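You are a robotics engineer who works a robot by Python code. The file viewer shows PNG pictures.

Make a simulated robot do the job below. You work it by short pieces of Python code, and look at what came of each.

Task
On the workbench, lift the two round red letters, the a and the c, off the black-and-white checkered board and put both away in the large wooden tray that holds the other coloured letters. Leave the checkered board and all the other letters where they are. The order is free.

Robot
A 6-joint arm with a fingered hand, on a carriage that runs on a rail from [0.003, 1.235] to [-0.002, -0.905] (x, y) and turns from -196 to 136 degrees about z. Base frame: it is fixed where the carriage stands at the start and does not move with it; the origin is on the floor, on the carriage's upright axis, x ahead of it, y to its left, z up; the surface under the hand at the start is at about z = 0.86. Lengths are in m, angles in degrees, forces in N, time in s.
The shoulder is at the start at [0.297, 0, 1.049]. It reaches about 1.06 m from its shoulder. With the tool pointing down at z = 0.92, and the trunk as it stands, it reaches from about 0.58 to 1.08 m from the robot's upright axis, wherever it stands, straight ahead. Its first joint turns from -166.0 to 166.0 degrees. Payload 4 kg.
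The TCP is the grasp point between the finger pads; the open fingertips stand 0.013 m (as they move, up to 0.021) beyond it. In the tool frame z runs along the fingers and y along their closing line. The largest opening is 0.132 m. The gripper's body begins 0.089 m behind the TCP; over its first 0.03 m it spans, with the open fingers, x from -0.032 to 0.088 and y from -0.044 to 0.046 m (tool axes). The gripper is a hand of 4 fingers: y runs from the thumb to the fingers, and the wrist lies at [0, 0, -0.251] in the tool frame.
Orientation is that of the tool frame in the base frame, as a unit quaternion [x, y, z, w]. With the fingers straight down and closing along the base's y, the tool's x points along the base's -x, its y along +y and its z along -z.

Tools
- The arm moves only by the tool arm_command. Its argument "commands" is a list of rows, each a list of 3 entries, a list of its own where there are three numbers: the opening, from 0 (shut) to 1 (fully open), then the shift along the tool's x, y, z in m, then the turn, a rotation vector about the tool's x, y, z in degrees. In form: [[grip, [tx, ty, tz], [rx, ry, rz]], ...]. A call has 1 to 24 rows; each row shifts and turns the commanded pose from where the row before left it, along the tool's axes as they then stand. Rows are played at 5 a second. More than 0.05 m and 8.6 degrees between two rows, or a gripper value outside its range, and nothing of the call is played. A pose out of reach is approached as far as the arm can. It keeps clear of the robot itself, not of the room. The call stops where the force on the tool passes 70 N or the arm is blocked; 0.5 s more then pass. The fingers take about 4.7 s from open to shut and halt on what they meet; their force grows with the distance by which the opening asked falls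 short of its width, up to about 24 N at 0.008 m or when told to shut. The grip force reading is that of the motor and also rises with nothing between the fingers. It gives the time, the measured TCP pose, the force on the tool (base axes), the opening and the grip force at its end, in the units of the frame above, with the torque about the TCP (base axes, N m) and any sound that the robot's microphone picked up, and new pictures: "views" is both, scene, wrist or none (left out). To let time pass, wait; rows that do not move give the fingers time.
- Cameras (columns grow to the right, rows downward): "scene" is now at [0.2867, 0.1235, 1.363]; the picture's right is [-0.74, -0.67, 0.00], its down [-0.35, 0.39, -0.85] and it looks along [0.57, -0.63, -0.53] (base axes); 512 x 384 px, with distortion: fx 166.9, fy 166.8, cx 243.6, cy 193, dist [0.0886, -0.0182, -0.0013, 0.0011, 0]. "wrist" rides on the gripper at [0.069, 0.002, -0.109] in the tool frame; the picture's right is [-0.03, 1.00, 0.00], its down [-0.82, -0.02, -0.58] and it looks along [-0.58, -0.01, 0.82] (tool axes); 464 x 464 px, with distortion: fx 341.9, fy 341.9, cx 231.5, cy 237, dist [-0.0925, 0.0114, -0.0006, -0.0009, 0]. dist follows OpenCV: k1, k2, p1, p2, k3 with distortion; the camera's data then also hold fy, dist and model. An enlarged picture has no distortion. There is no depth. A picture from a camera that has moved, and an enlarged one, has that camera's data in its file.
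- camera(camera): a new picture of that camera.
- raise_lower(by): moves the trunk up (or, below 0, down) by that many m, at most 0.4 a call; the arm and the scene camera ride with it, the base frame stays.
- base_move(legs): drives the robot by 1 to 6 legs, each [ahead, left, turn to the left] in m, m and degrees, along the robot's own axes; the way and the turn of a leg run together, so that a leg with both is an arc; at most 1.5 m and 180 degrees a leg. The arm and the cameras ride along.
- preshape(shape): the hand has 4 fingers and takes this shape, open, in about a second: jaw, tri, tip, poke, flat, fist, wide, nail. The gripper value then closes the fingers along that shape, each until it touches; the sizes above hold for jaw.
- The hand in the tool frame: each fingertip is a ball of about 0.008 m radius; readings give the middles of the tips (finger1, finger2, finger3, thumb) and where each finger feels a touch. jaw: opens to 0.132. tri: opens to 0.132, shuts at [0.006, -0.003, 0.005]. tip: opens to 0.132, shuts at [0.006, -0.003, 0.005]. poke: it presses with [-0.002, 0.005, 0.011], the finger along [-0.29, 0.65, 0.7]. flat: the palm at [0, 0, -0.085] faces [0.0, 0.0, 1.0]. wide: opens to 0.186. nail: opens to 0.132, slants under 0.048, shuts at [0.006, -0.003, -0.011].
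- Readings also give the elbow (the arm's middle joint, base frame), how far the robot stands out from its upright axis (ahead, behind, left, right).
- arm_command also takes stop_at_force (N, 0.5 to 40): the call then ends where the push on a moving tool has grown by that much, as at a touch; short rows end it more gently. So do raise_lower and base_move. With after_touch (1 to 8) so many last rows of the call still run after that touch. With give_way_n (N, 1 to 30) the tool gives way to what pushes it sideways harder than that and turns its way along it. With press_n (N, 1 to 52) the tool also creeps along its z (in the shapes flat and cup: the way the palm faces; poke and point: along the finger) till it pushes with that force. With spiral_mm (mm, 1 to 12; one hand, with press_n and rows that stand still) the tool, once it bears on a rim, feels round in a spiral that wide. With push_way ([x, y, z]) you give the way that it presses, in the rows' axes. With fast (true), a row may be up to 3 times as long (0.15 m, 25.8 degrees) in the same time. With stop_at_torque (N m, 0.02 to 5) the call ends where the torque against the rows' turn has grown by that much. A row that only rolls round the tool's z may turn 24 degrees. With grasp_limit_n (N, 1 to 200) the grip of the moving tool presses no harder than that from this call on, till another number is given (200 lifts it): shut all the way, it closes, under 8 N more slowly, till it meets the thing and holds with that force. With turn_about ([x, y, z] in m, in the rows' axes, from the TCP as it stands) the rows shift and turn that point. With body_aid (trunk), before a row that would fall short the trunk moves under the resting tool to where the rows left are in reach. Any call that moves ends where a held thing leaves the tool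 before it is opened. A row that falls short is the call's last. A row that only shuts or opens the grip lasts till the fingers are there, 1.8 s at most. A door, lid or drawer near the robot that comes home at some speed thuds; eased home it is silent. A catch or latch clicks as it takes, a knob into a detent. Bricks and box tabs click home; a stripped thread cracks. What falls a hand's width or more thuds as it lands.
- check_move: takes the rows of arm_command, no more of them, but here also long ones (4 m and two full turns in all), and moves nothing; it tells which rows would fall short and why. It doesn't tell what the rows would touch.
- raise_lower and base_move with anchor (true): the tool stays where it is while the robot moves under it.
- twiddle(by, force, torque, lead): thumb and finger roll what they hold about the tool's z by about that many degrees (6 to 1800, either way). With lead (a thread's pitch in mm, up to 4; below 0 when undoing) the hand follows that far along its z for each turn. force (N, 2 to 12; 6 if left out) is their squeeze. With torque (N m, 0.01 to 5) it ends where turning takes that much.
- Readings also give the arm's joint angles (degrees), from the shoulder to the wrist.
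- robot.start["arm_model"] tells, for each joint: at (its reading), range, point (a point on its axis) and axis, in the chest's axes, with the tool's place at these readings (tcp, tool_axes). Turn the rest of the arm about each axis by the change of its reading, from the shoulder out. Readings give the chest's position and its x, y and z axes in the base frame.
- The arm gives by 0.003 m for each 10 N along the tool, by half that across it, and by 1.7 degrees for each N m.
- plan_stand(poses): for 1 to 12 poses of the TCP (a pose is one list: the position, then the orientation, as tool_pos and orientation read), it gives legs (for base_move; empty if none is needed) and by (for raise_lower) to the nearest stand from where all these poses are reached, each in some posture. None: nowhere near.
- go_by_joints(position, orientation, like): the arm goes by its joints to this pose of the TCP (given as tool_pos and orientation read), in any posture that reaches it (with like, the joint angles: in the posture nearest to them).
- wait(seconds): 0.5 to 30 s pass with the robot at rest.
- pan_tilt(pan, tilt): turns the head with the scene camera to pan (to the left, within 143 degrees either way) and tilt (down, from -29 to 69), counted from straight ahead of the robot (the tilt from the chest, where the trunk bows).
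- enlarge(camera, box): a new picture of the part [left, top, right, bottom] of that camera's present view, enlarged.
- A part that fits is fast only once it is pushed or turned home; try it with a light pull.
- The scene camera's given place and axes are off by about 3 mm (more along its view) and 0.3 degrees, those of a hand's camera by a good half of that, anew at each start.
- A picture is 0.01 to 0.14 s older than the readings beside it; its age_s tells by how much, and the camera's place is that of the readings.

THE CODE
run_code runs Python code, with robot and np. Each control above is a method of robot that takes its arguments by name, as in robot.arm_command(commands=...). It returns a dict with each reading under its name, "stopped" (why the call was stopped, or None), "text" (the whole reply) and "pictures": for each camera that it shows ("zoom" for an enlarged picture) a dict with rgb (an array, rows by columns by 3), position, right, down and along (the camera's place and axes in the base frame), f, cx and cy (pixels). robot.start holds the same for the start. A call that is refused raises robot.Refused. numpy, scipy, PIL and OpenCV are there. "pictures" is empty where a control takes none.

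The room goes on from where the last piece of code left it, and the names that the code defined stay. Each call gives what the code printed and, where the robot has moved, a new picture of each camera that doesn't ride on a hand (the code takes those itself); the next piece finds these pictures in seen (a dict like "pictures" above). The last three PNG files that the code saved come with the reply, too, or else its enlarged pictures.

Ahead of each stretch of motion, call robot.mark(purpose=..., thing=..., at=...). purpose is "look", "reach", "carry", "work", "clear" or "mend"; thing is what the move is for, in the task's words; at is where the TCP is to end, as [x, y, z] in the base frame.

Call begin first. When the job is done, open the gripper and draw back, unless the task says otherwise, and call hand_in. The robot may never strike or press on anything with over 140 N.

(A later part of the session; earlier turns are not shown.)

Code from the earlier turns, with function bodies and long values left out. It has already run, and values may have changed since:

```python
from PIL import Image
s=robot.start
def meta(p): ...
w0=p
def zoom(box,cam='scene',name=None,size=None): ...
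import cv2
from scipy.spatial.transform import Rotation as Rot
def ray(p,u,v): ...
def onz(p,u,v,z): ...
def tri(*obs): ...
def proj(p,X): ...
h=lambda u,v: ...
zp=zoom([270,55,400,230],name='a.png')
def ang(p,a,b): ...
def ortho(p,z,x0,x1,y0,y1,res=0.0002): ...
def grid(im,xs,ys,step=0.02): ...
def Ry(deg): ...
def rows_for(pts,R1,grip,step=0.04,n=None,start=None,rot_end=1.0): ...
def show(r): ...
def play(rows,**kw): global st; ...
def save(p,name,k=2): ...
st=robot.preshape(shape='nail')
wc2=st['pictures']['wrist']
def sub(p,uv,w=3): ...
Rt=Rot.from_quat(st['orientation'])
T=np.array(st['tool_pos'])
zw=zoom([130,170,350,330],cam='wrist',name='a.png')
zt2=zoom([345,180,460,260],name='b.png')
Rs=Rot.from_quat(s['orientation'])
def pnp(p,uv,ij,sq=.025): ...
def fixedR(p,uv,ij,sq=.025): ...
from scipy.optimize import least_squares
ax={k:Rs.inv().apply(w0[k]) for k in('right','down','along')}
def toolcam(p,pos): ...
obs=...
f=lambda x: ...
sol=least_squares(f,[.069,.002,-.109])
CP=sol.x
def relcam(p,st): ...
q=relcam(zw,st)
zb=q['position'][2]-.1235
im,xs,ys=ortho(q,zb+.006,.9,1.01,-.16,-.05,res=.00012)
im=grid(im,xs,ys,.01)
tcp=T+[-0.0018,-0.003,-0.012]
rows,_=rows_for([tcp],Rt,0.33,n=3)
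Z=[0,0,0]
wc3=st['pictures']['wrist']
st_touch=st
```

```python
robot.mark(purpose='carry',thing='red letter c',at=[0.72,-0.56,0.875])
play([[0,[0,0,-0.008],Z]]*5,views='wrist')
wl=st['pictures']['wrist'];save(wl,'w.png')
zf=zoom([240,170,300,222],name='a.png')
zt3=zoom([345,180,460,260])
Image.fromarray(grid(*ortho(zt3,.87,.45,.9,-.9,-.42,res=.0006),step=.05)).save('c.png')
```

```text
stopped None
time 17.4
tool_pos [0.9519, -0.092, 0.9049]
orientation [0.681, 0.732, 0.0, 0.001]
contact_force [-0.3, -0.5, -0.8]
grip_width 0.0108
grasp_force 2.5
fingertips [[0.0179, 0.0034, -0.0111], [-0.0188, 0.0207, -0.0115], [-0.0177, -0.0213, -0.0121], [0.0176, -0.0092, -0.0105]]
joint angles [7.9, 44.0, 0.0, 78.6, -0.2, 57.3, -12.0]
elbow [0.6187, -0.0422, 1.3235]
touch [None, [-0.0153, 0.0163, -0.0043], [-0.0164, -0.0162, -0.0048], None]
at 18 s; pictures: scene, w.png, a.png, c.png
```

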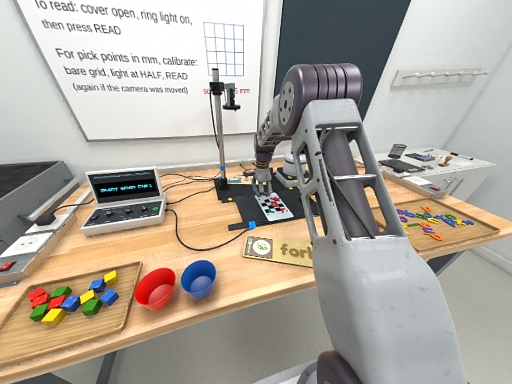

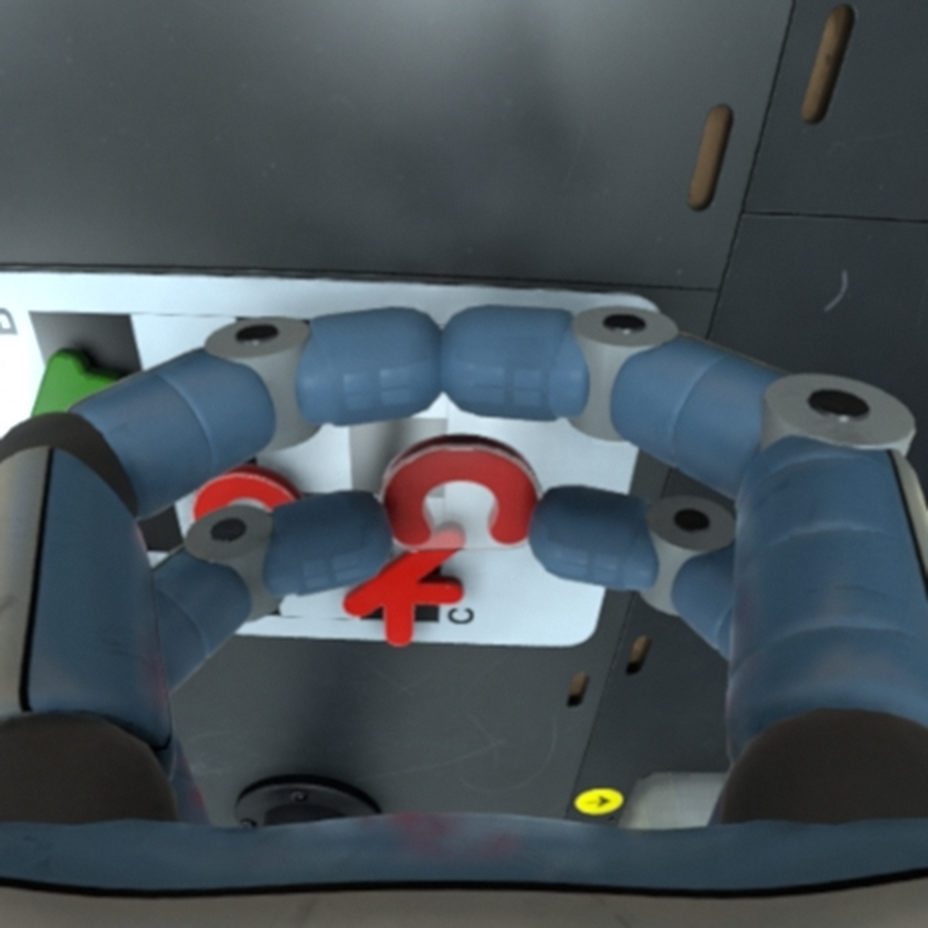

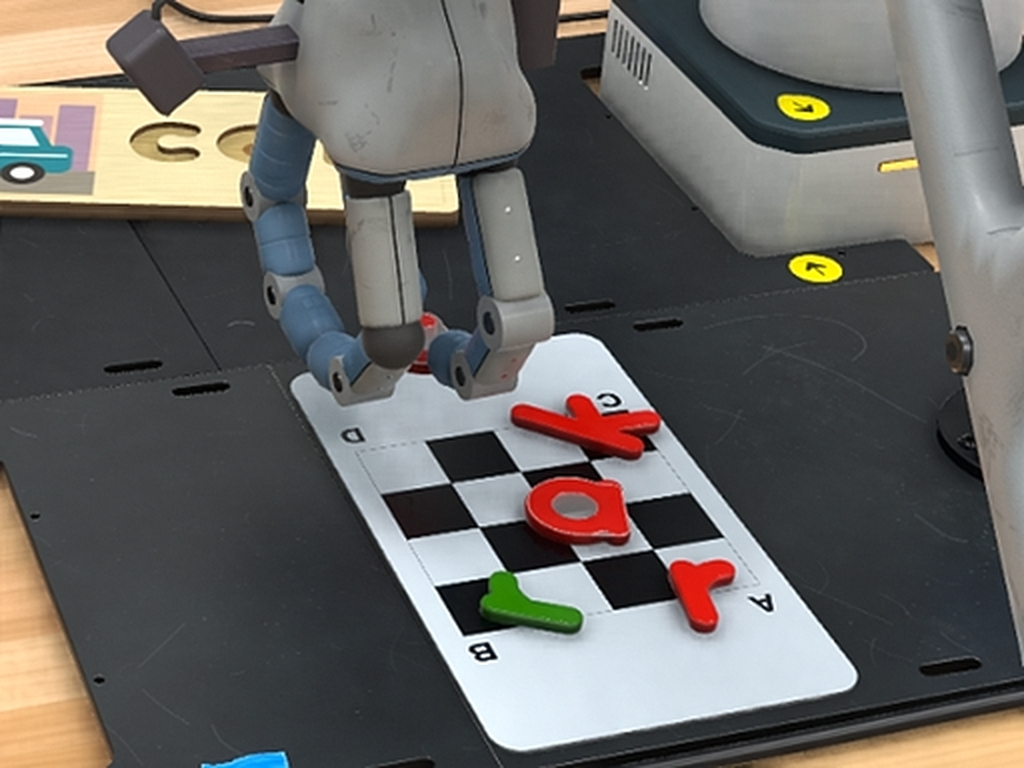

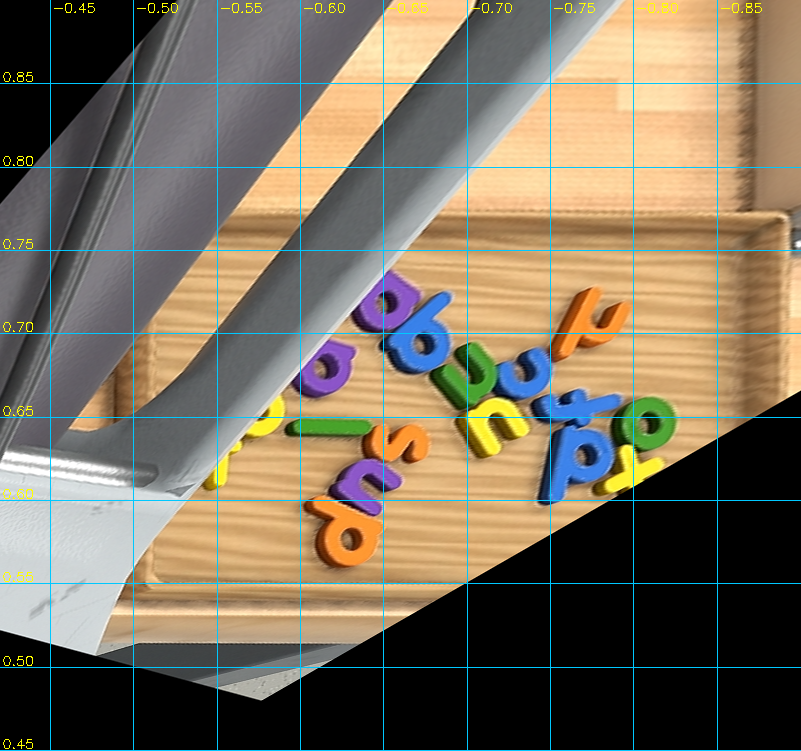

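```python
zw1=zoom([170,195,290,315],cam='wrist',name='a.png')
zf=zoom([255,183,273,197],name='b.png')
a=np.hstack([wc3['rgb'][195:315,170:290],wl['rgb'][195:315,170:290]])
Image.fromarray(a).resize((1440,720),Image.BICUBIC).save('c.png')
```

```text
at 20 s; pictures: a.png, b.png, c.png
```

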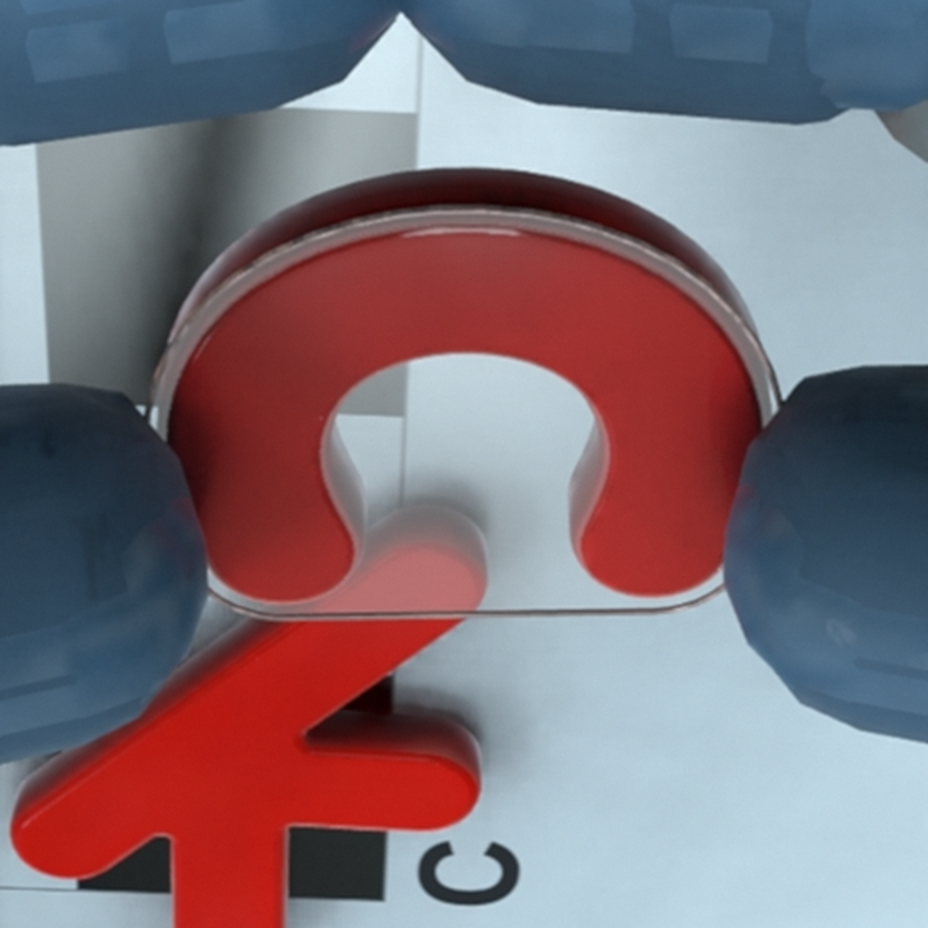

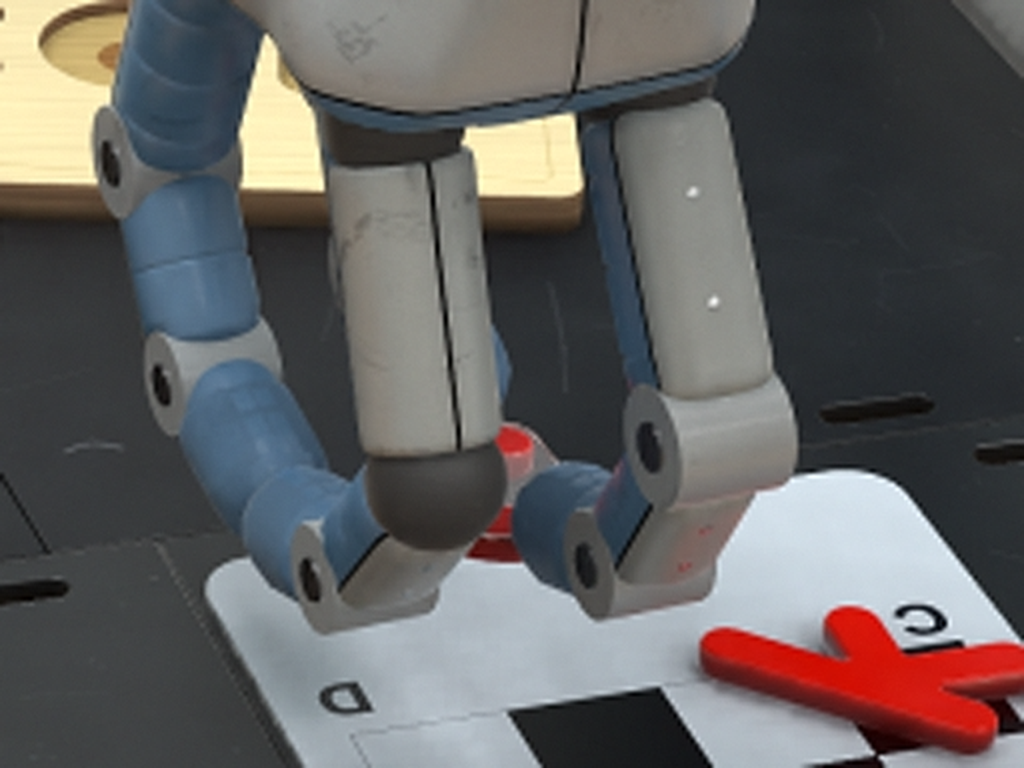

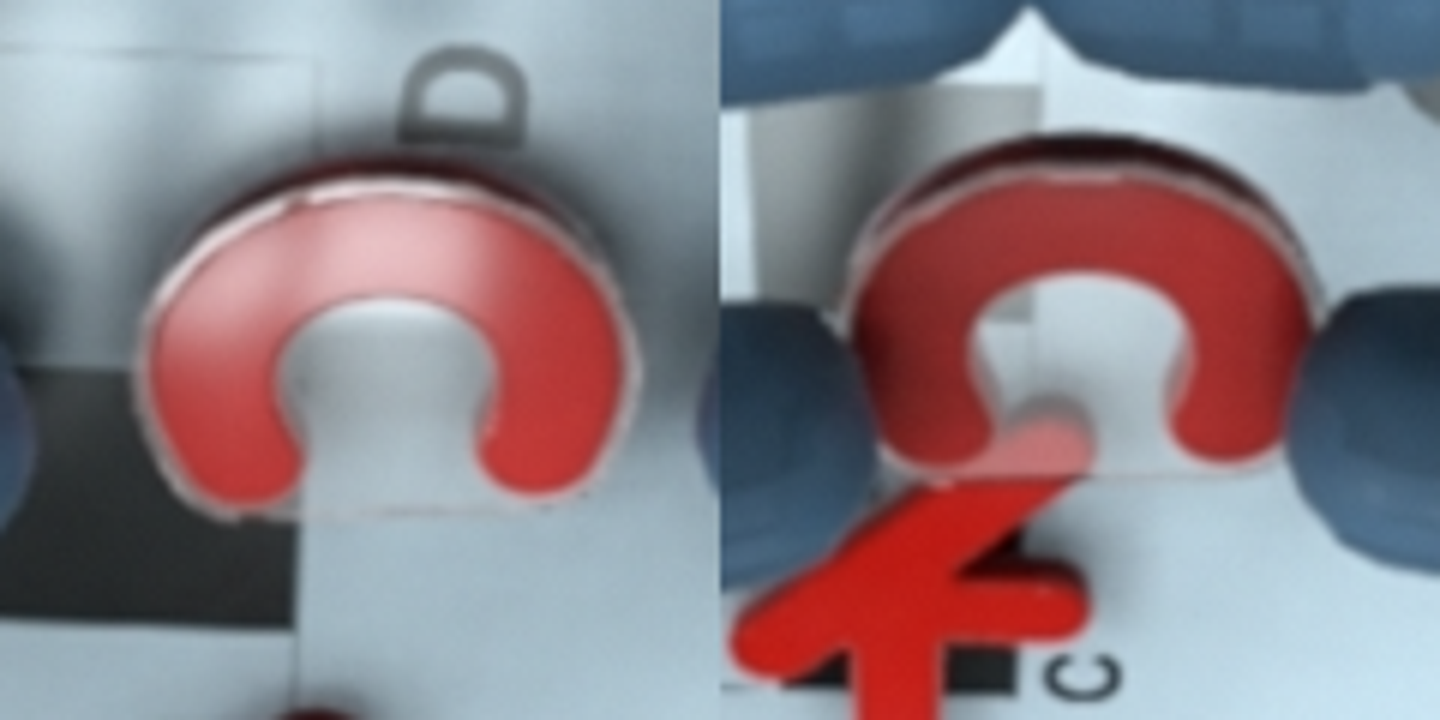

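```python
from scipy.ndimage import distance_transform_edt, map_coordinates
res=.001
im,xs,ys=ortho(zt2,.87,.53,.79,-.8,-.48,res=res)
hsv=cv2.cvtColor(im,cv2.COLOR_RGB2HSV)
m=((hsv[...,1]>175)|((hsv[...,0]>26)&(hsv[...,1]>100)))&(hsv[...,2]>60)
m=cv2.morphologyEx(m.astype(np.uint8),cv2.MORPH_OPEN,np.ones((3,3)))>0
m[:,ys>-.52]=0
D=distance_transform_edt(~m)*res
def dl(P): return map_coordinates(D,[(xs[0]-P[:,0])/res,(ys[0]-P[:,1])/res],order=1,mode='nearest')
def dr(P): return np.minimum.reduce([P[:,0]-.552,.76-P[:,0],-.51-P[:,1]])
for reg in [(-.62,-.52),(-.72,-.64)]:
  for yaw in range(0,200,20):
    t=np.radians(yaw);ty=np.array([np.sin(t),np.cos(t)]);tx=np.array([-np.cos(t),np.sin(t)])
    G=np.array([(x,y) for x in np.arange(.56,.76,.002) for y in np.arange(*reg,.002)])
    c=[dl(G)-.016,dr(G)-.016]
    for k in(-1,1):
        c+=[dl(G+k*.028*ty)-.006,dl(G+.036*tx+k*.028*ty)-.006,dl(G+.036*tx+k*.01*ty)-.006,dr(G+k*.046*ty)-.01,dr(G+.036*tx+k*.046*ty)-.01]
    c=np.min(c,0);i=c.argmax();print(reg,yaw,G[i],round(c[i],4))
```

```text
(-0.62, -0.52) 0 [ 0.742 -0.6  ] 0.0013
(-0.62, -0.52) 20 [ 0.714 -0.578] -0.001
(-0.62, -0.52) 40 [ 0.722 -0.578] -0.002
(-0.62, -0.52) 60 [ 0.712 -0.584] -0.0047
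(-0.62, -0.52) 80 [ 0.704 -0.57 ] 0.0007
(-0.62, -0.52) 100 [ 0.698 -0.564] -0.0007
(-0.62, -0.52) 120 [ 0.696 -0.572] -0.0039
(-0.62, -0.52) 140 [ 0.59 -0.59] -0.0024
(-0.62, -0.52) 160 [ 0.578 -0.58 ] -0.0017
(-0.62, -0.52) 180 [ 0.71  -0.572] 0.004
(-0.72, -0.64) 0 [ 0.604 -0.704] 0.006
(-0.72, -0.64) 20 [ 0.61  -0.714] -0.0016
(-0.72, -0.64) 40 [ 0.616 -0.72 ] -0.0042
(-0.72, -0.64) 60 [ 0.616 -0.698] -0.0042
(-0.72, -0.64) 80 [ 0.616 -0.72 ] -0.0044
(-0.72, -0.64) 100 [ 0.606 -0.72 ] -0.0026
(-0.72, -0.64) 120 [ 0.6   -0.706] -0.0018
(-0.72, -0.64) 140 [ 0.59  -0.696] -0.0016
(-0.72, -0.64) 160 [ 0.58 -0.72] 0.0023
(-0.72, -0.64) 180 [ 0.576 -0.704] 0.007
at 20 s; pictures: none, as the robot has not moved
```

```python
via=[[0.81,-0.055,0.915],[0.66,-0.075,0.915],[0.575,-0.21,0.915],[0.60,-0.40,0.92],[0.728,-0.568,0.915]]
rows,path=rows_for(via,Ry(179),0,n=24)
print(np.linalg.norm(path[:,:2]-[.75,-.225],axis=1).min(),np.linalg.norm(path[:,:2]-[.76,-.185],axis=1).min(),max(np.linalg.norm(r_[1]) for r_ in rows))
ck=robot.check_move(commands=rows)['text'];print(ck)
if ck.startswith('every'):
    play(rows,views='wrist')
    wt1=st['pictures']['wrist'];save(wt1,'w.png');st_t1=st
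```

```text
0.17184671673624272 0.1336511474729604 0.04116452773426593
every row is in reach
fingertips at the last pose, as now bent (base frame): [[0.747, -0.57, 0.928], [0.712, -0.588, 0.929], [0.711, -0.546, 0.929], [0.747, -0.557, 0.928]]
stopped None
time 27.7
tool_pos [0.7272, -0.5682, 0.9175]
orientation [1.0, 0.01, -0.003, 0.0]
contact_force [0.7, -0.3, 0.0]
grip_width 0.0107
grasp_force 3.3
fingertips [[0.0179, 0.0034, -0.0111], [-0.0188, 0.0207, -0.0115], [-0.0177, -0.0213, -0.0121], [0.0176, -0.0092, -0.0105]]
joint angles [52.6, 50.9, 0.0, 63.1, -0.4, 66.1, 36.4]
elbow [0.5119, -0.283, 1.2849]
touch [None, [-0.0151, 0.0166, -0.0044], [-0.0171, -0.0154, -0.0052], None]
at 28 s; pictures: scene, w.png
```

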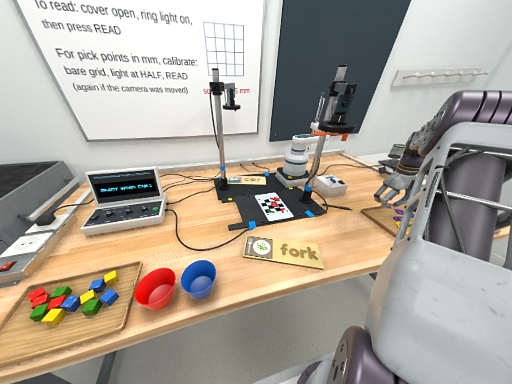

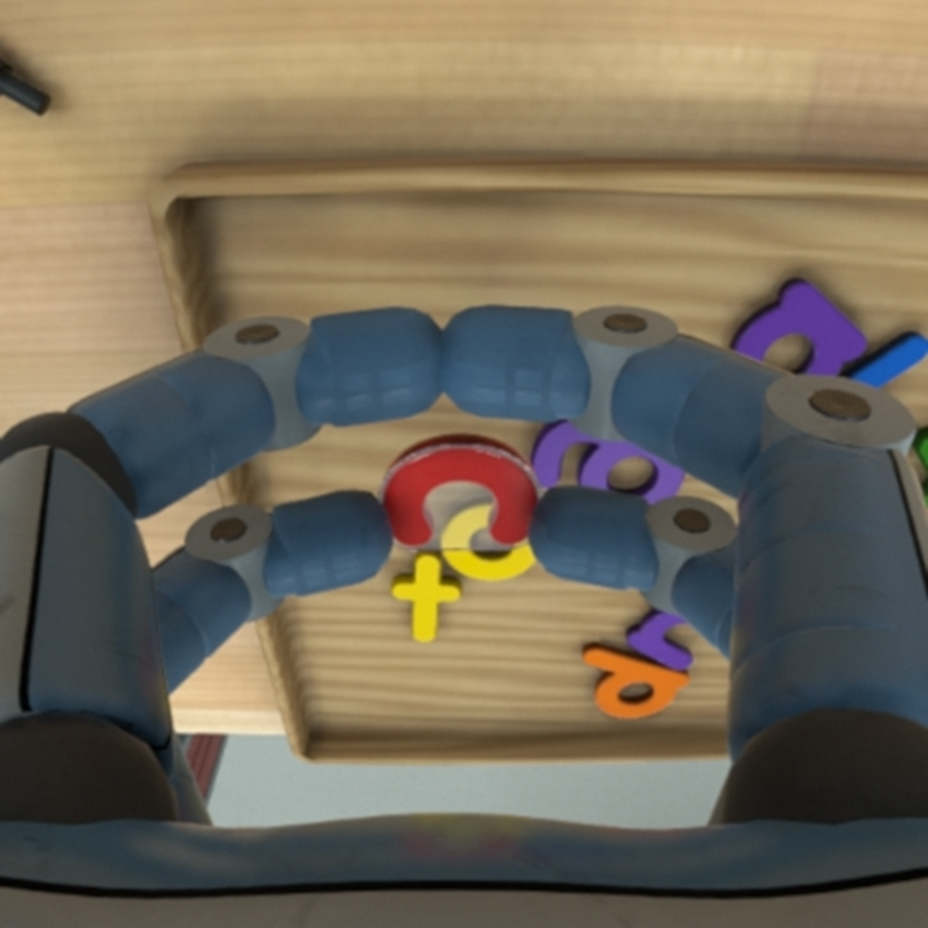

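```python
q=relcam(wt1,st)
for a,b in [((636,693),(826,530)),((789,351),(507,302)),((631,472),(532,371)),((427,591),(519,468))]:
    print(tri((q,*h(*a)),(zt2,*h(*b))))
print('rim',tri((q,*h(303,757)),(zt2,*h(655,648))),tri((q,*h(166,190)),(zp,*h(637,675))))
print('rim inner',onz(q,*h(450,193),.877),onz(q,*h(180,320),.877))
im,xs,ys=ortho(q,.869,.53,.8,-.72,-.46,res=.0003); im=grid(im,xs,ys,.02)
T=np.array(st['tool_pos']);Rt=Rot.from_quat(st['orientation'])
for ft,rad in [((x,y,0),.009) for x in(-.018,.018) for y in(-.046,-.025,.025,.046)]+[((-.016,0,0),.016)]:
    P=T+Rt.apply(ft);cv2.circle(im,(int((ys[0]-P[1])/.0003),int((xs[0]-P[0])/.0003)),int(rad/.0003),(255,255,255),2)
Image.fromarray(im).save('a.png')
zb3=zoom([250,188,298,224],name='b.png')
```

```text
(array([ 0.577 , -0.6343,  0.8686]), [0.0009, 0.0009])
(array([ 0.7196, -0.6525,  0.8691]), [0.0003, 0.0003])
(array([ 0.6803, -0.617 ,  0.868 ]), [0.0003, 0.0003])
(array([ 0.6351, -0.5555,  0.868 ]), [0.0017, 0.0017])
rim (array([ 0.5478, -0.5034,  0.8748]), [0.0013, 0.0013]) (array([ 0.7626, -0.5028,  0.8734]), [0.0024, 0.0024])
rim inner [ 0.7595 -0.5662  0.877 ] [ 0.7317 -0.502   0.877 ]
at 30 s; pictures: a.png, b.png
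```

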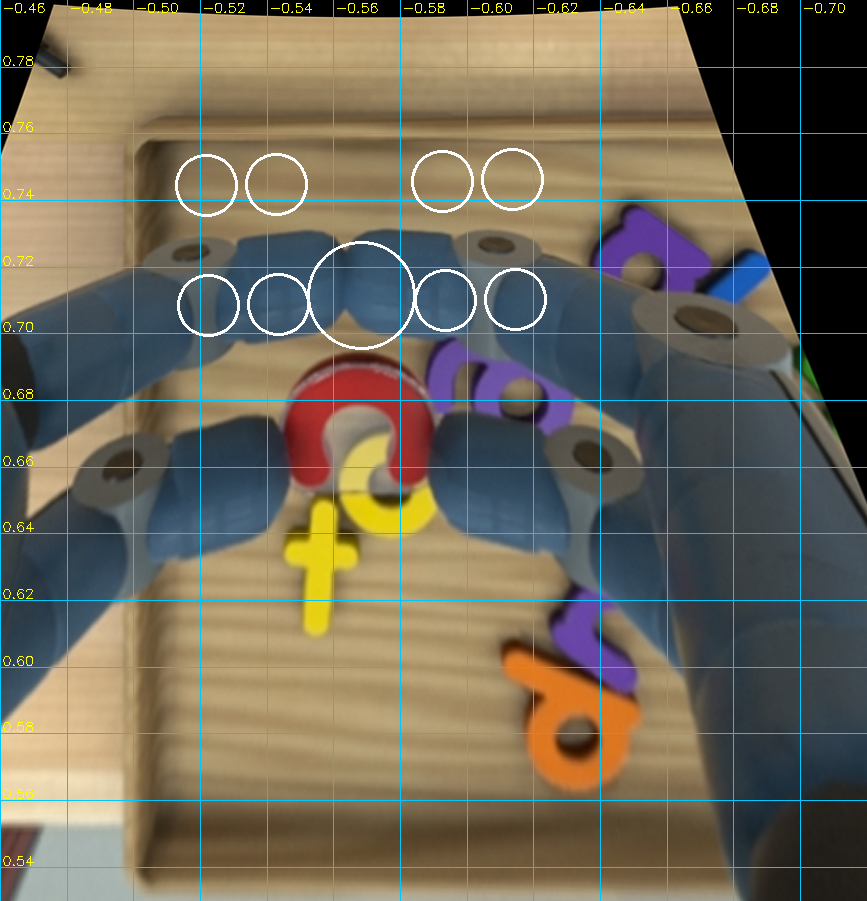

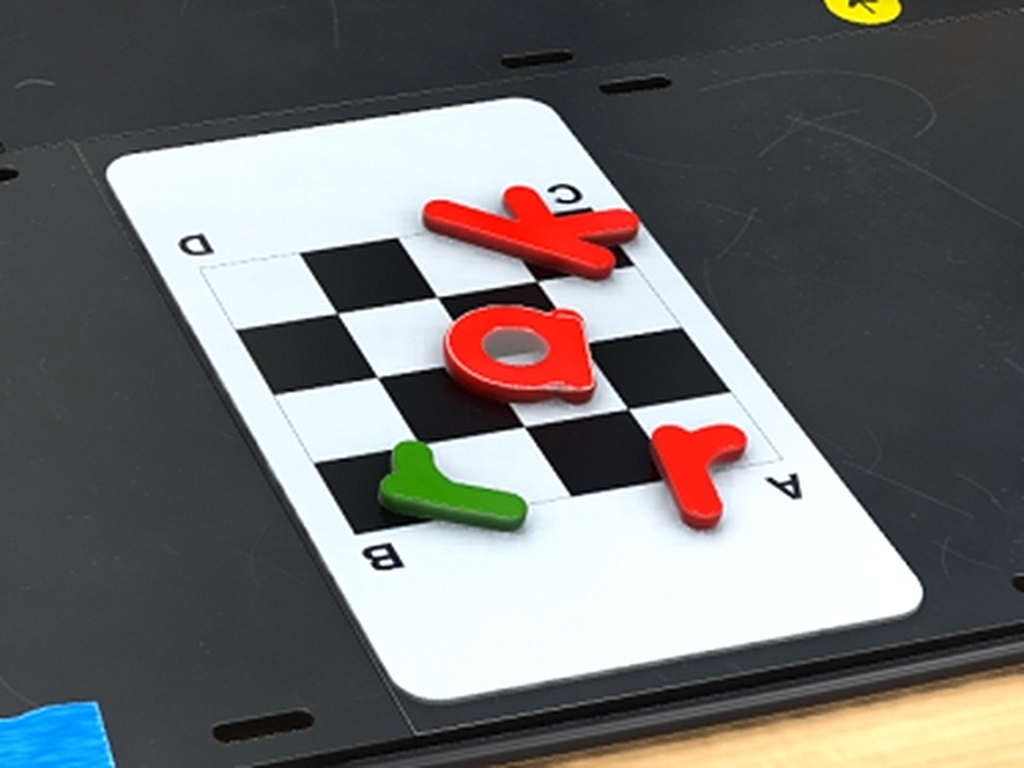

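```python
robot.mark(purpose='carry',thing='red letter c',at=[0.728,-0.566,0.863])
rows,_=rows_for([[0.7285,-0.566,0.877]],Ry(179),0,n=5)
play(rows,stop_at_force=4)
if not st['stopped']:
    dz=st['tool_pos'][2]-0.8625
    play([[0,[0,0,dz/5],Z]]*5,stop_at_force=2,views='wrist')
    save(st['pictures']['wrist'],'w.png')
zf=zoom([355,185,420,235],name='a.png')
```

```text
stopped None
time 31.8
tool_pos [0.7295, -0.5643, 0.8749]
orientation [1.0, 0.01, 0.001, 0.002]
contact_force [0.4, 0.0, 0.1]
grip_width 0.0107
grasp_force 3.1
fingertips [[0.0179, 0.0034, -0.0111], [-0.0188, 0.0207, -0.0115], [-0.0177, -0.0213, -0.0121], [0.0176, -0.0092, -0.0105]]
joint angles [52.4, 52.7, 0.0, 66.1, -0.1, 60.8, 36.4]
elbow [0.5164, -0.2887, 1.2733]
touch [None, [-0.0147, 0.0162, -0.0041], [-0.0173, -0.016, -0.0043], None]
stopped None
time 33.1
tool_pos [0.7298, -0.5653, 0.8638]
orientation [1.0, 0.01, 0.001, 0.002]
contact_force [-0.5, -0.2, -0.2]
grip_width 0.0107
grasp_force 2.8
fingertips [[0.0179, 0.0034, -0.0111], [-0.0188, 0.0207, -0.0115], [-0.0177, -0.0213, -0.0121], [0.0176, -0.0092, -0.0105]]
joint angles [52.5, 53.5, 0.0, 66.5, -0.1, 59.7, 36.4]
elbow [0.5186, -0.2884, 1.2706]
touch [None, [-0.0151, 0.0162, -0.0038], [-0.0163, -0.016, -0.0062], None]
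at 33 s; pictures: scene, w.png, a.png
```

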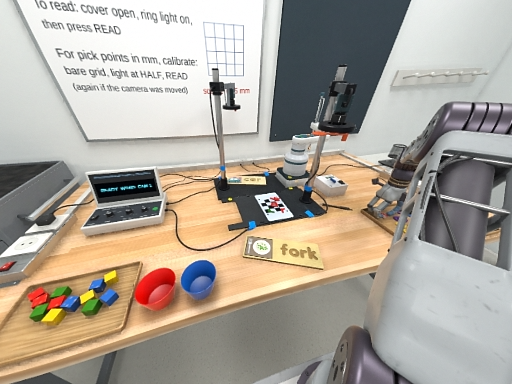

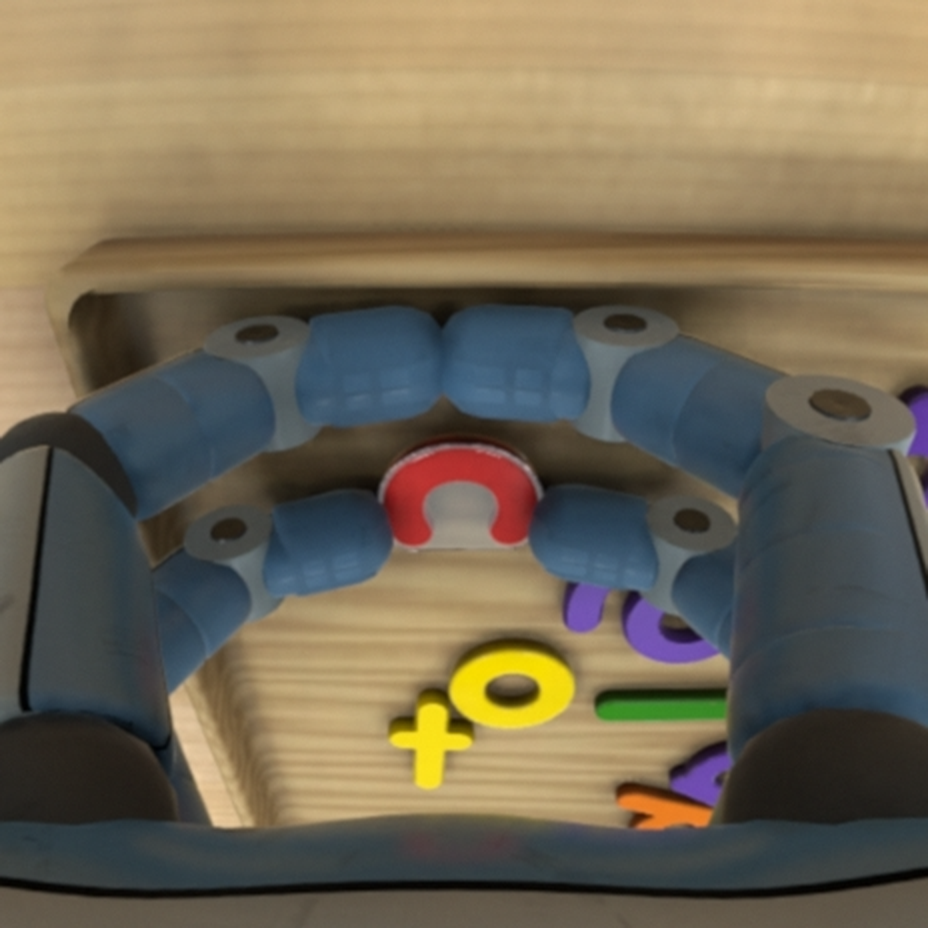

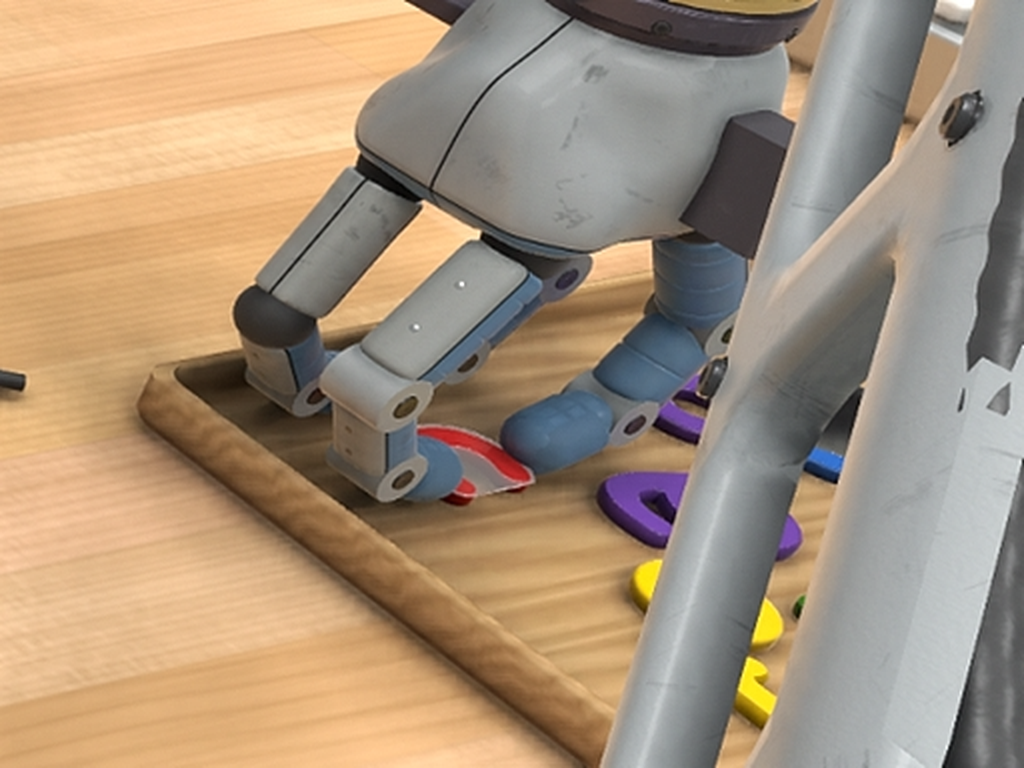

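```python
robot.mark(purpose='clear',thing='red letter c',at=[0.729,-0.565,0.90])
play([[0.31,Z,Z]]*2,views='wrist')
save(st['pictures']['wrist'],'w.png')
# board frame from the grid corners (origin at corner B), seen by the scene camera
u3=[h(*q) for q in [(380,377),(338,312),(438,298),(525,426),(629,409),(539,282),(236,329),(314,463),(357,534),(571,496),(731,391),(682,328)]]
i3=[(2,1),(3,1),(3,2),(1,2),(1,3),(3,3),(3,0),(1,0),(0,0),(0,2),(1,4),(2,4)]
F=fixedR(zb3,u3,i3);print(F)
O=F['origin']
res=.0002
im,xs,ys=ortho(zb3,O[2]+.0045,O[0]-.04,O[0]+.14,O[1]-.15,O[1]+.03,res=res)
imb,xb,yb=im,xs-O[0],ys-O[1]
Image.fromarray(grid(imb,xb,yb,.01)).save('a.png')
```

```text
stopped None
time 34.9
tool_pos [0.7302, -0.565, 0.8638]
orientation [1.0, 0.01, 0.001, 0.002]
contact_force [0.0, -0.8, -0.1]
grip_width 0.0403
grasp_force 0.1
fingertips [[0.0184, 0.0284, -0.0116], [-0.0178, 0.0276, -0.0105], [-0.0187, -0.0278, -0.0114], [0.0179, -0.028, -0.0113]]
joint angles [52.4, 53.5, 0.0, 66.5, -0.1, 59.7, 36.5]
elbow [0.5186, -0.2884, 1.2706]
{'h': np.float64(0.4898831110678962), 'yaw': np.float64(0.4481379882110833), 'origin': array([ 0.8533, -0.0861,  0.871 ]), 'err': np.float64(0.0006978707140806819)}
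at 35 s; pictures: scene, w.png, a.png
```

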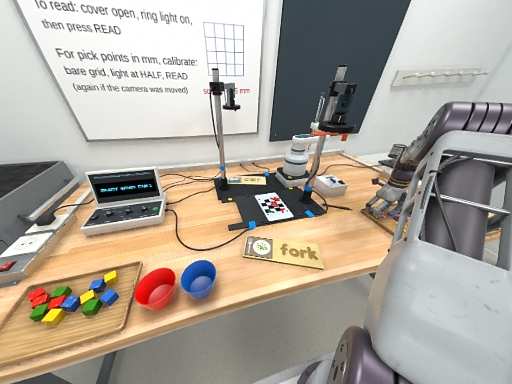

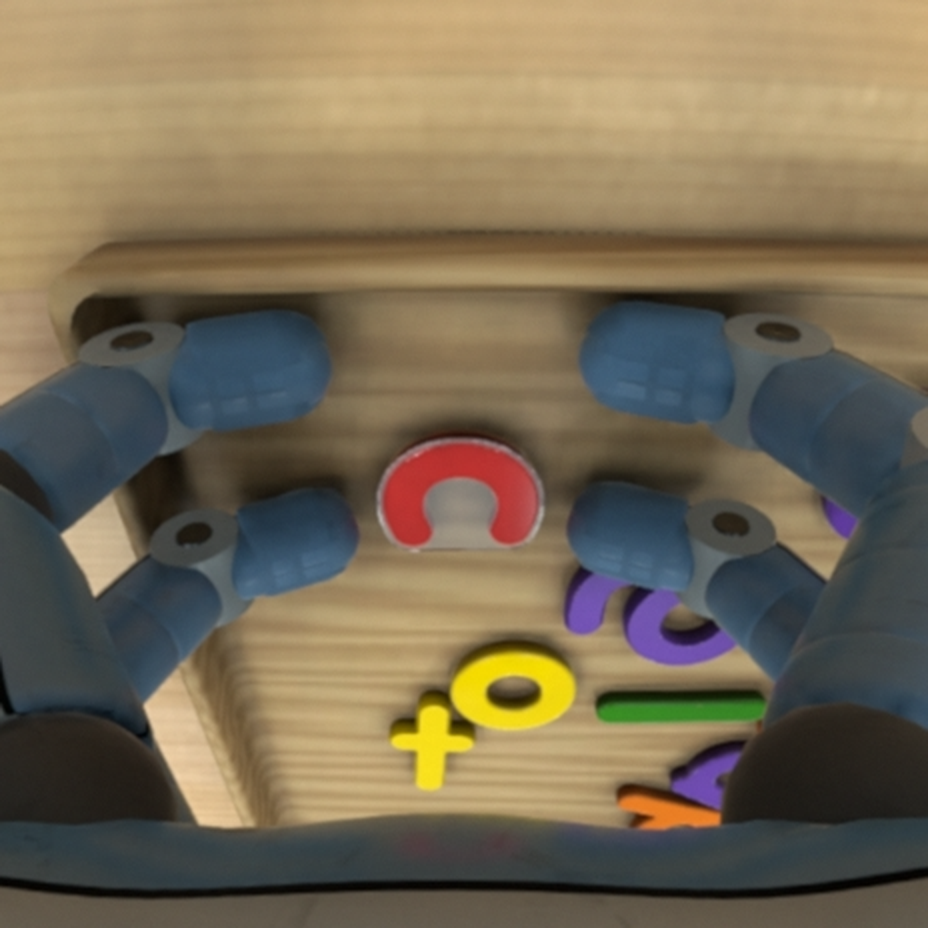

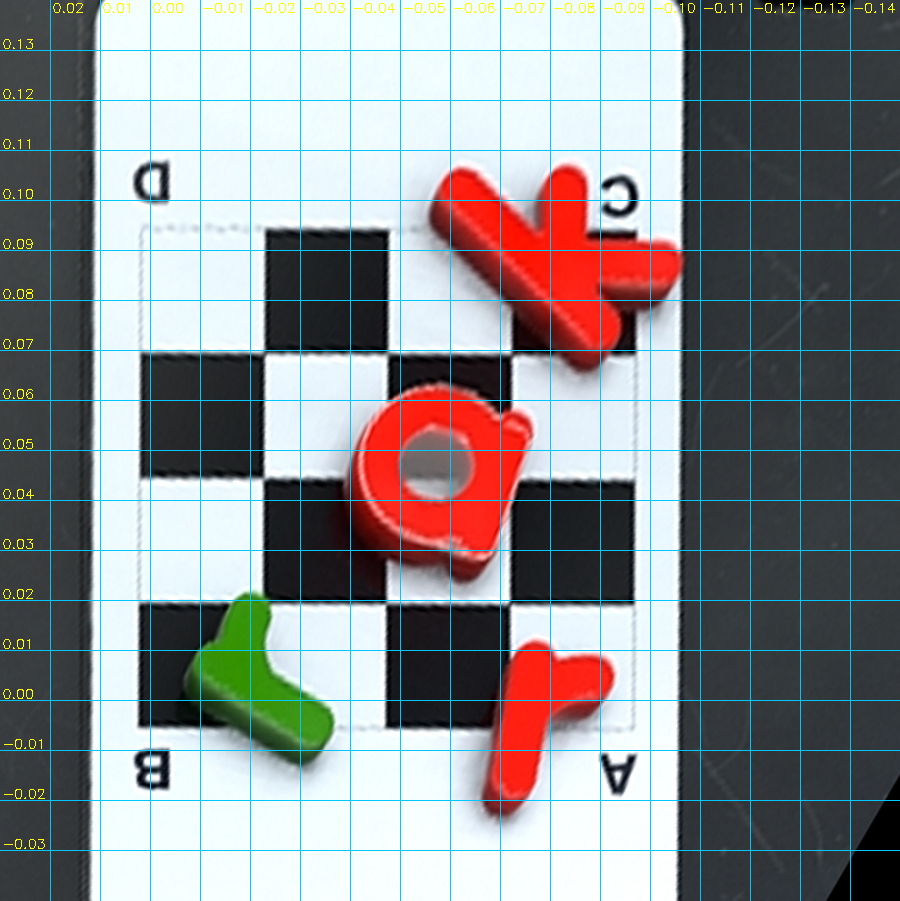

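```python
tc=toolcam(wc2,CP)
for a,b in [((787,331),(737,524)),((124,341),(186,536))]:
    o,d1=ray(tc,*h(*a));o,d2=ray(tc,*h(*b));dz=.036/(d1[0]/d1[2]-d2[0]/d2[2]);print('hub',o+d1*dz/d1[2])
Ra=Ry(102)*Rot.from_rotvec([0,np.radians(-15),0])
print('tool x',Ra.apply([1,0,0]),'tool z',Ra.apply([0,0,1]))
A=np.array([0.897,-0.1445,0.8695])
tipc=np.array([0.018,0,-0.011])
tcpA=A+[0,0,0.0085]-Ra.apply(tipc);print(tcpA,'wrist',tcpA+Ra.apply([0,0,-.251]))
def headclear(path,Rs_):
    out=[]
    for p,Rq in zip(path,Rs_):
        W=(p+Rq.apply([0,0,-.251]))[:2];S=np.array([.297,0]);u=(W-S)/np.linalg.norm(W-S);L=np.linalg.norm(W-S)
        c=[]
        for H,rad in(((.75,-.225),.047),((.775,-.198),.02)):
            v=np.array(H)-S;al=v@u;la=abs(u[0]*v[1]-u[1]*v[0])
            c.append(np.hypot(max(0,al-L-.06),max(0,la-.047))-rad)
        out.append(min(c))
    return np.array(out)
def poses(rows,s0):
    p=np.array(s0['tool_pos']);Rq=Rot.from_quat(s0['orientation']);P=[];RR=[]
    for g,t,rv in rows:
        p=p+Rq.apply(t);Rq=Rq*Rot.from_rotvec(np.radians(rv));P.append(p);RR.append(Rq)
    return np.array(P),RR
up=dict(st);up['tool_pos']=np.array(st['tool_pos'])+[0,0,.035]
viaA=[[0.69,-0.53,0.925],[0.595,-0.39,0.93],[0.565,-0.23,0.93],[0.65,-0.115,0.93],[0.79,-0.11,0.925],tcpA+[0,0,0.035]]
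rows,path=rows_for(viaA,Ra,0.32,n=24,start=up,rot_end=.75)
print(headclear(*poses(rows,up)),max(np.linalg.norm(r_[1]) for r_ in rows),max(np.linalg.norm(r_[2]) for r_ in rows))
```

```text
hub [ 0.0264  0.0478 -0.0191]
hub [ 0.0282 -0.047  -0.0219]
tool x [ 0.2008  0.9448 -0.2588] tool z [-0.0538 -0.2532 -0.9659]
[ 0.8928 -0.1643  0.872 ] wrist [ 0.9063 -0.1007  1.1145]
[0.1291 0.1303 0.131  0.1296 0.1258 0.1191 0.1092 0.0953 0.0758 0.0552
 0.0467 0.0545 0.0654 0.0587 0.0596 0.0711 0.0856 0.0922 0.091  0.0843
 0.0742 0.0623 0.0543 0.0504] 0.037793643353008104 4.731543633990946
at 35 s; pictures: none, as the robot has not moved
```

```python
play([[0.31,[0,0,-0.008],Z],[0.31,[0,0,-0.013],Z],[0.31,[0,0,-0.014],Z]],views='wrist')
save(st['pictures']['wrist'],'a.png')
assert not st['stopped'] and not st.get('touch')
robot.mark(purpose='reach',thing='red letter a',at=tcpA.tolist())
rows,path=rows_for(viaA,Ra,0.34,n=24,rot_end=.75)
ck=robot.check_move(commands=rows)['text'];print(ck)
if ck.startswith('every'):
    play(rows,views='wrist')
    wa1=st['pictures']['wrist'];save(wa1,'w.png');st_a1=st
```

```text
stopped None
time 36.0
tool_pos [0.732, -0.5646, 0.8994]
orientation [1.0, 0.01, 0.001, 0.002]
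contact_force [-0.3, -0.2, 0.1]
grip_width 0.0403
grasp_force 0.2
fingertips [[0.0184, 0.0284, -0.0116], [-0.0178, 0.0276, -0.0105], [-0.0187, -0.0278, -0.0114], [0.0179, -0.028, -0.0113]]
joint angles [52.3, 51.4, 0.0, 64.9, -0.1, 63.4, 36.6]
elbow [0.5135, -0.2846, 1.2791]
every row is in reach
fingertips at the last pose, as now bent (base frame): [[0.925, -0.151, 0.914], [0.917, -0.185, 0.924], [0.862, -0.173, 0.923], [0.87, -0.139, 0.914]]
stopped None
time 41.3
tool_pos [0.8948, -0.1653, 0.9079]
orientation [0.773, 0.621, -0.1, 0.08]
contact_force [-0.6, 0.4, 0.6]
grip_width 0.0426
grasp_force 0.0
fingertips [[0.0176, 0.0296, -0.0106], [-0.0179, 0.0308, -0.0109], [-0.0185, -0.0299, -0.0108], [0.0179, -0.0302, -0.0109]]
joint angles [9.5, 39.3, 0.0, 88.8, -18.3, 54.1, 14.0]
elbow [0.5878, -0.0481, 1.35]
at 41 s; pictures: scene, a.png, w.png
```

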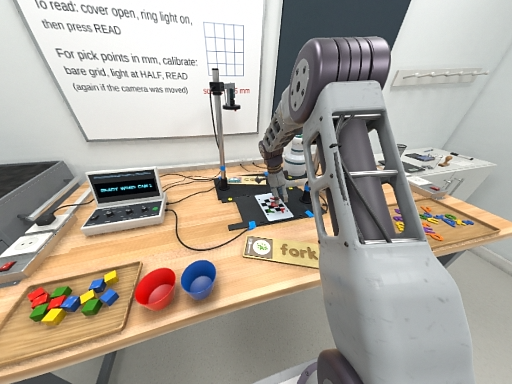

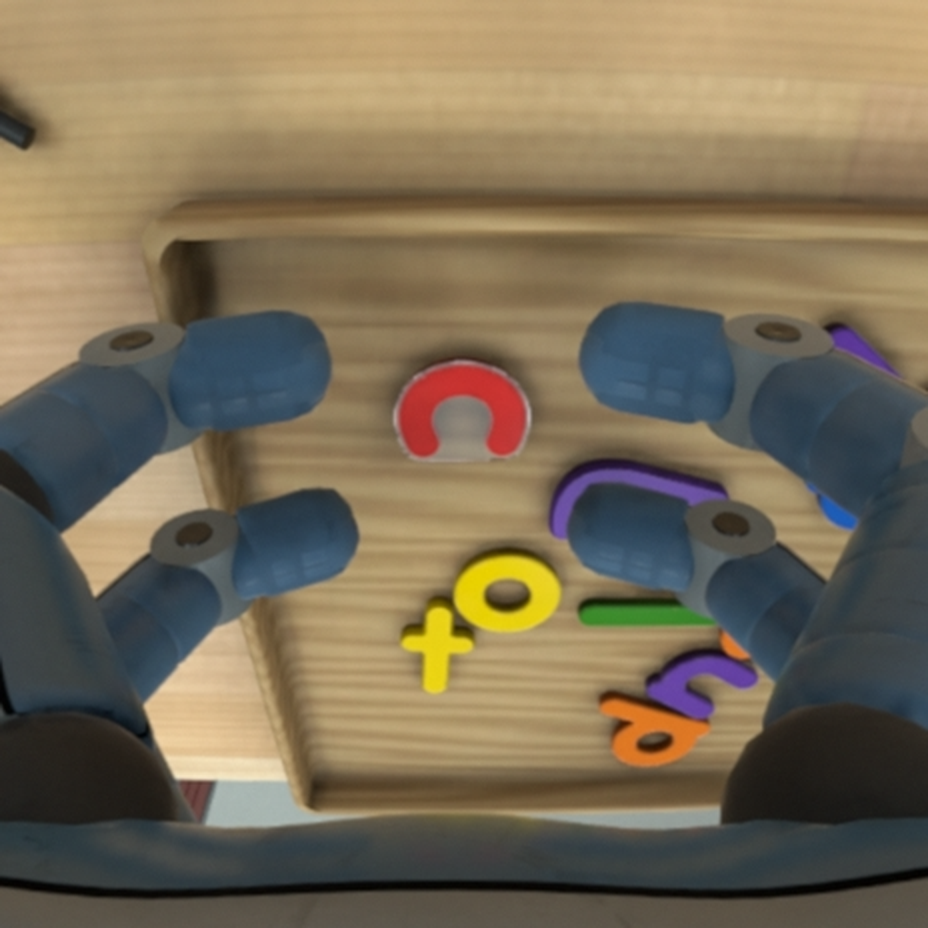

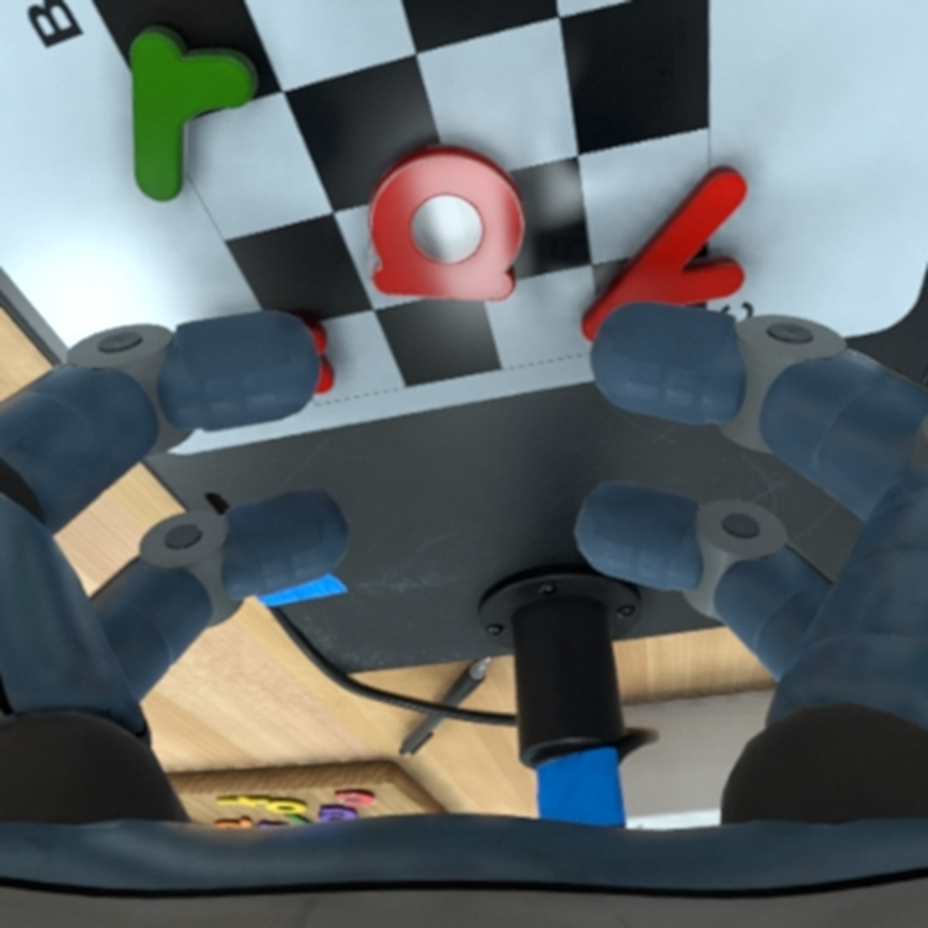

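```python
q=relcam(wa1,st);T=np.array(st['tool_pos']);Rt=Rot.from_quat(st['orientation'])
ua=[sub(wa1,x) for x in [(284,92),(416,54),(559,16),(578,155),(333,212),(373,309),(592,264)]];ia=[(1,1),(2,1),(3,1),(3,2),(1,2),(1,3),(3,3)]
F=fixedR(q,ua,ia);print(F)
zb=F['origin'][2]
Ac=onz(q,*h(447,229),zb+.0048);print('a',Ac)
tips=np.array([T+Rt.apply(ft) for ft in st['fingertips']]);print(tips,(tips[0]+tips[3])/2)
res=.00015
im,xs,ys=ortho(q,zb+.0048,.83,.97,-.22,-.08,res=res); im=grid(im,xs,ys,.01)
for P in tips: cv2.circle(im,(int((ys[0]-P[1])/res),int((xs[0]-P[0])/res)),int(.007/res),(255,255,0),2)
Image.fromarray(im).save('a.png')
# the same estimate at the earlier touch, as a check
q3=relcam(wc3,st_touch)
print(fixedR(q3,[sub(wc3,x) for x in [(330,598),(336,666),(438,600),(201,506)]],[(3,2),(3,3),(4,2),(2,1)]))
```

```text
{'h': np.float64(0.1295743562305961), 'yaw': np.float64(0.15777455162004972), 'origin': array([ 0.8496, -0.0887,  0.8677]), 'err': np.float64(0.00014484477362572718)}
a [ 0.8968 -0.1455  0.8725]
[[ 0.928  -0.1524  0.9137]
 [ 0.9217 -0.1861  0.923 ]
 [ 0.8623 -0.1736  0.9231]
 [ 0.8696 -0.1392  0.9139]] [ 0.8988 -0.1458  0.9138]
{'h': np.float64(0.10994661014191565), 'yaw': np.float64(0.0446870757444683), 'origin': array([ 0.8494, -0.088 ,  0.8662]), 'err': np.float64(0.00021414664342392996)}
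at 41 s; pictures: a.png
```

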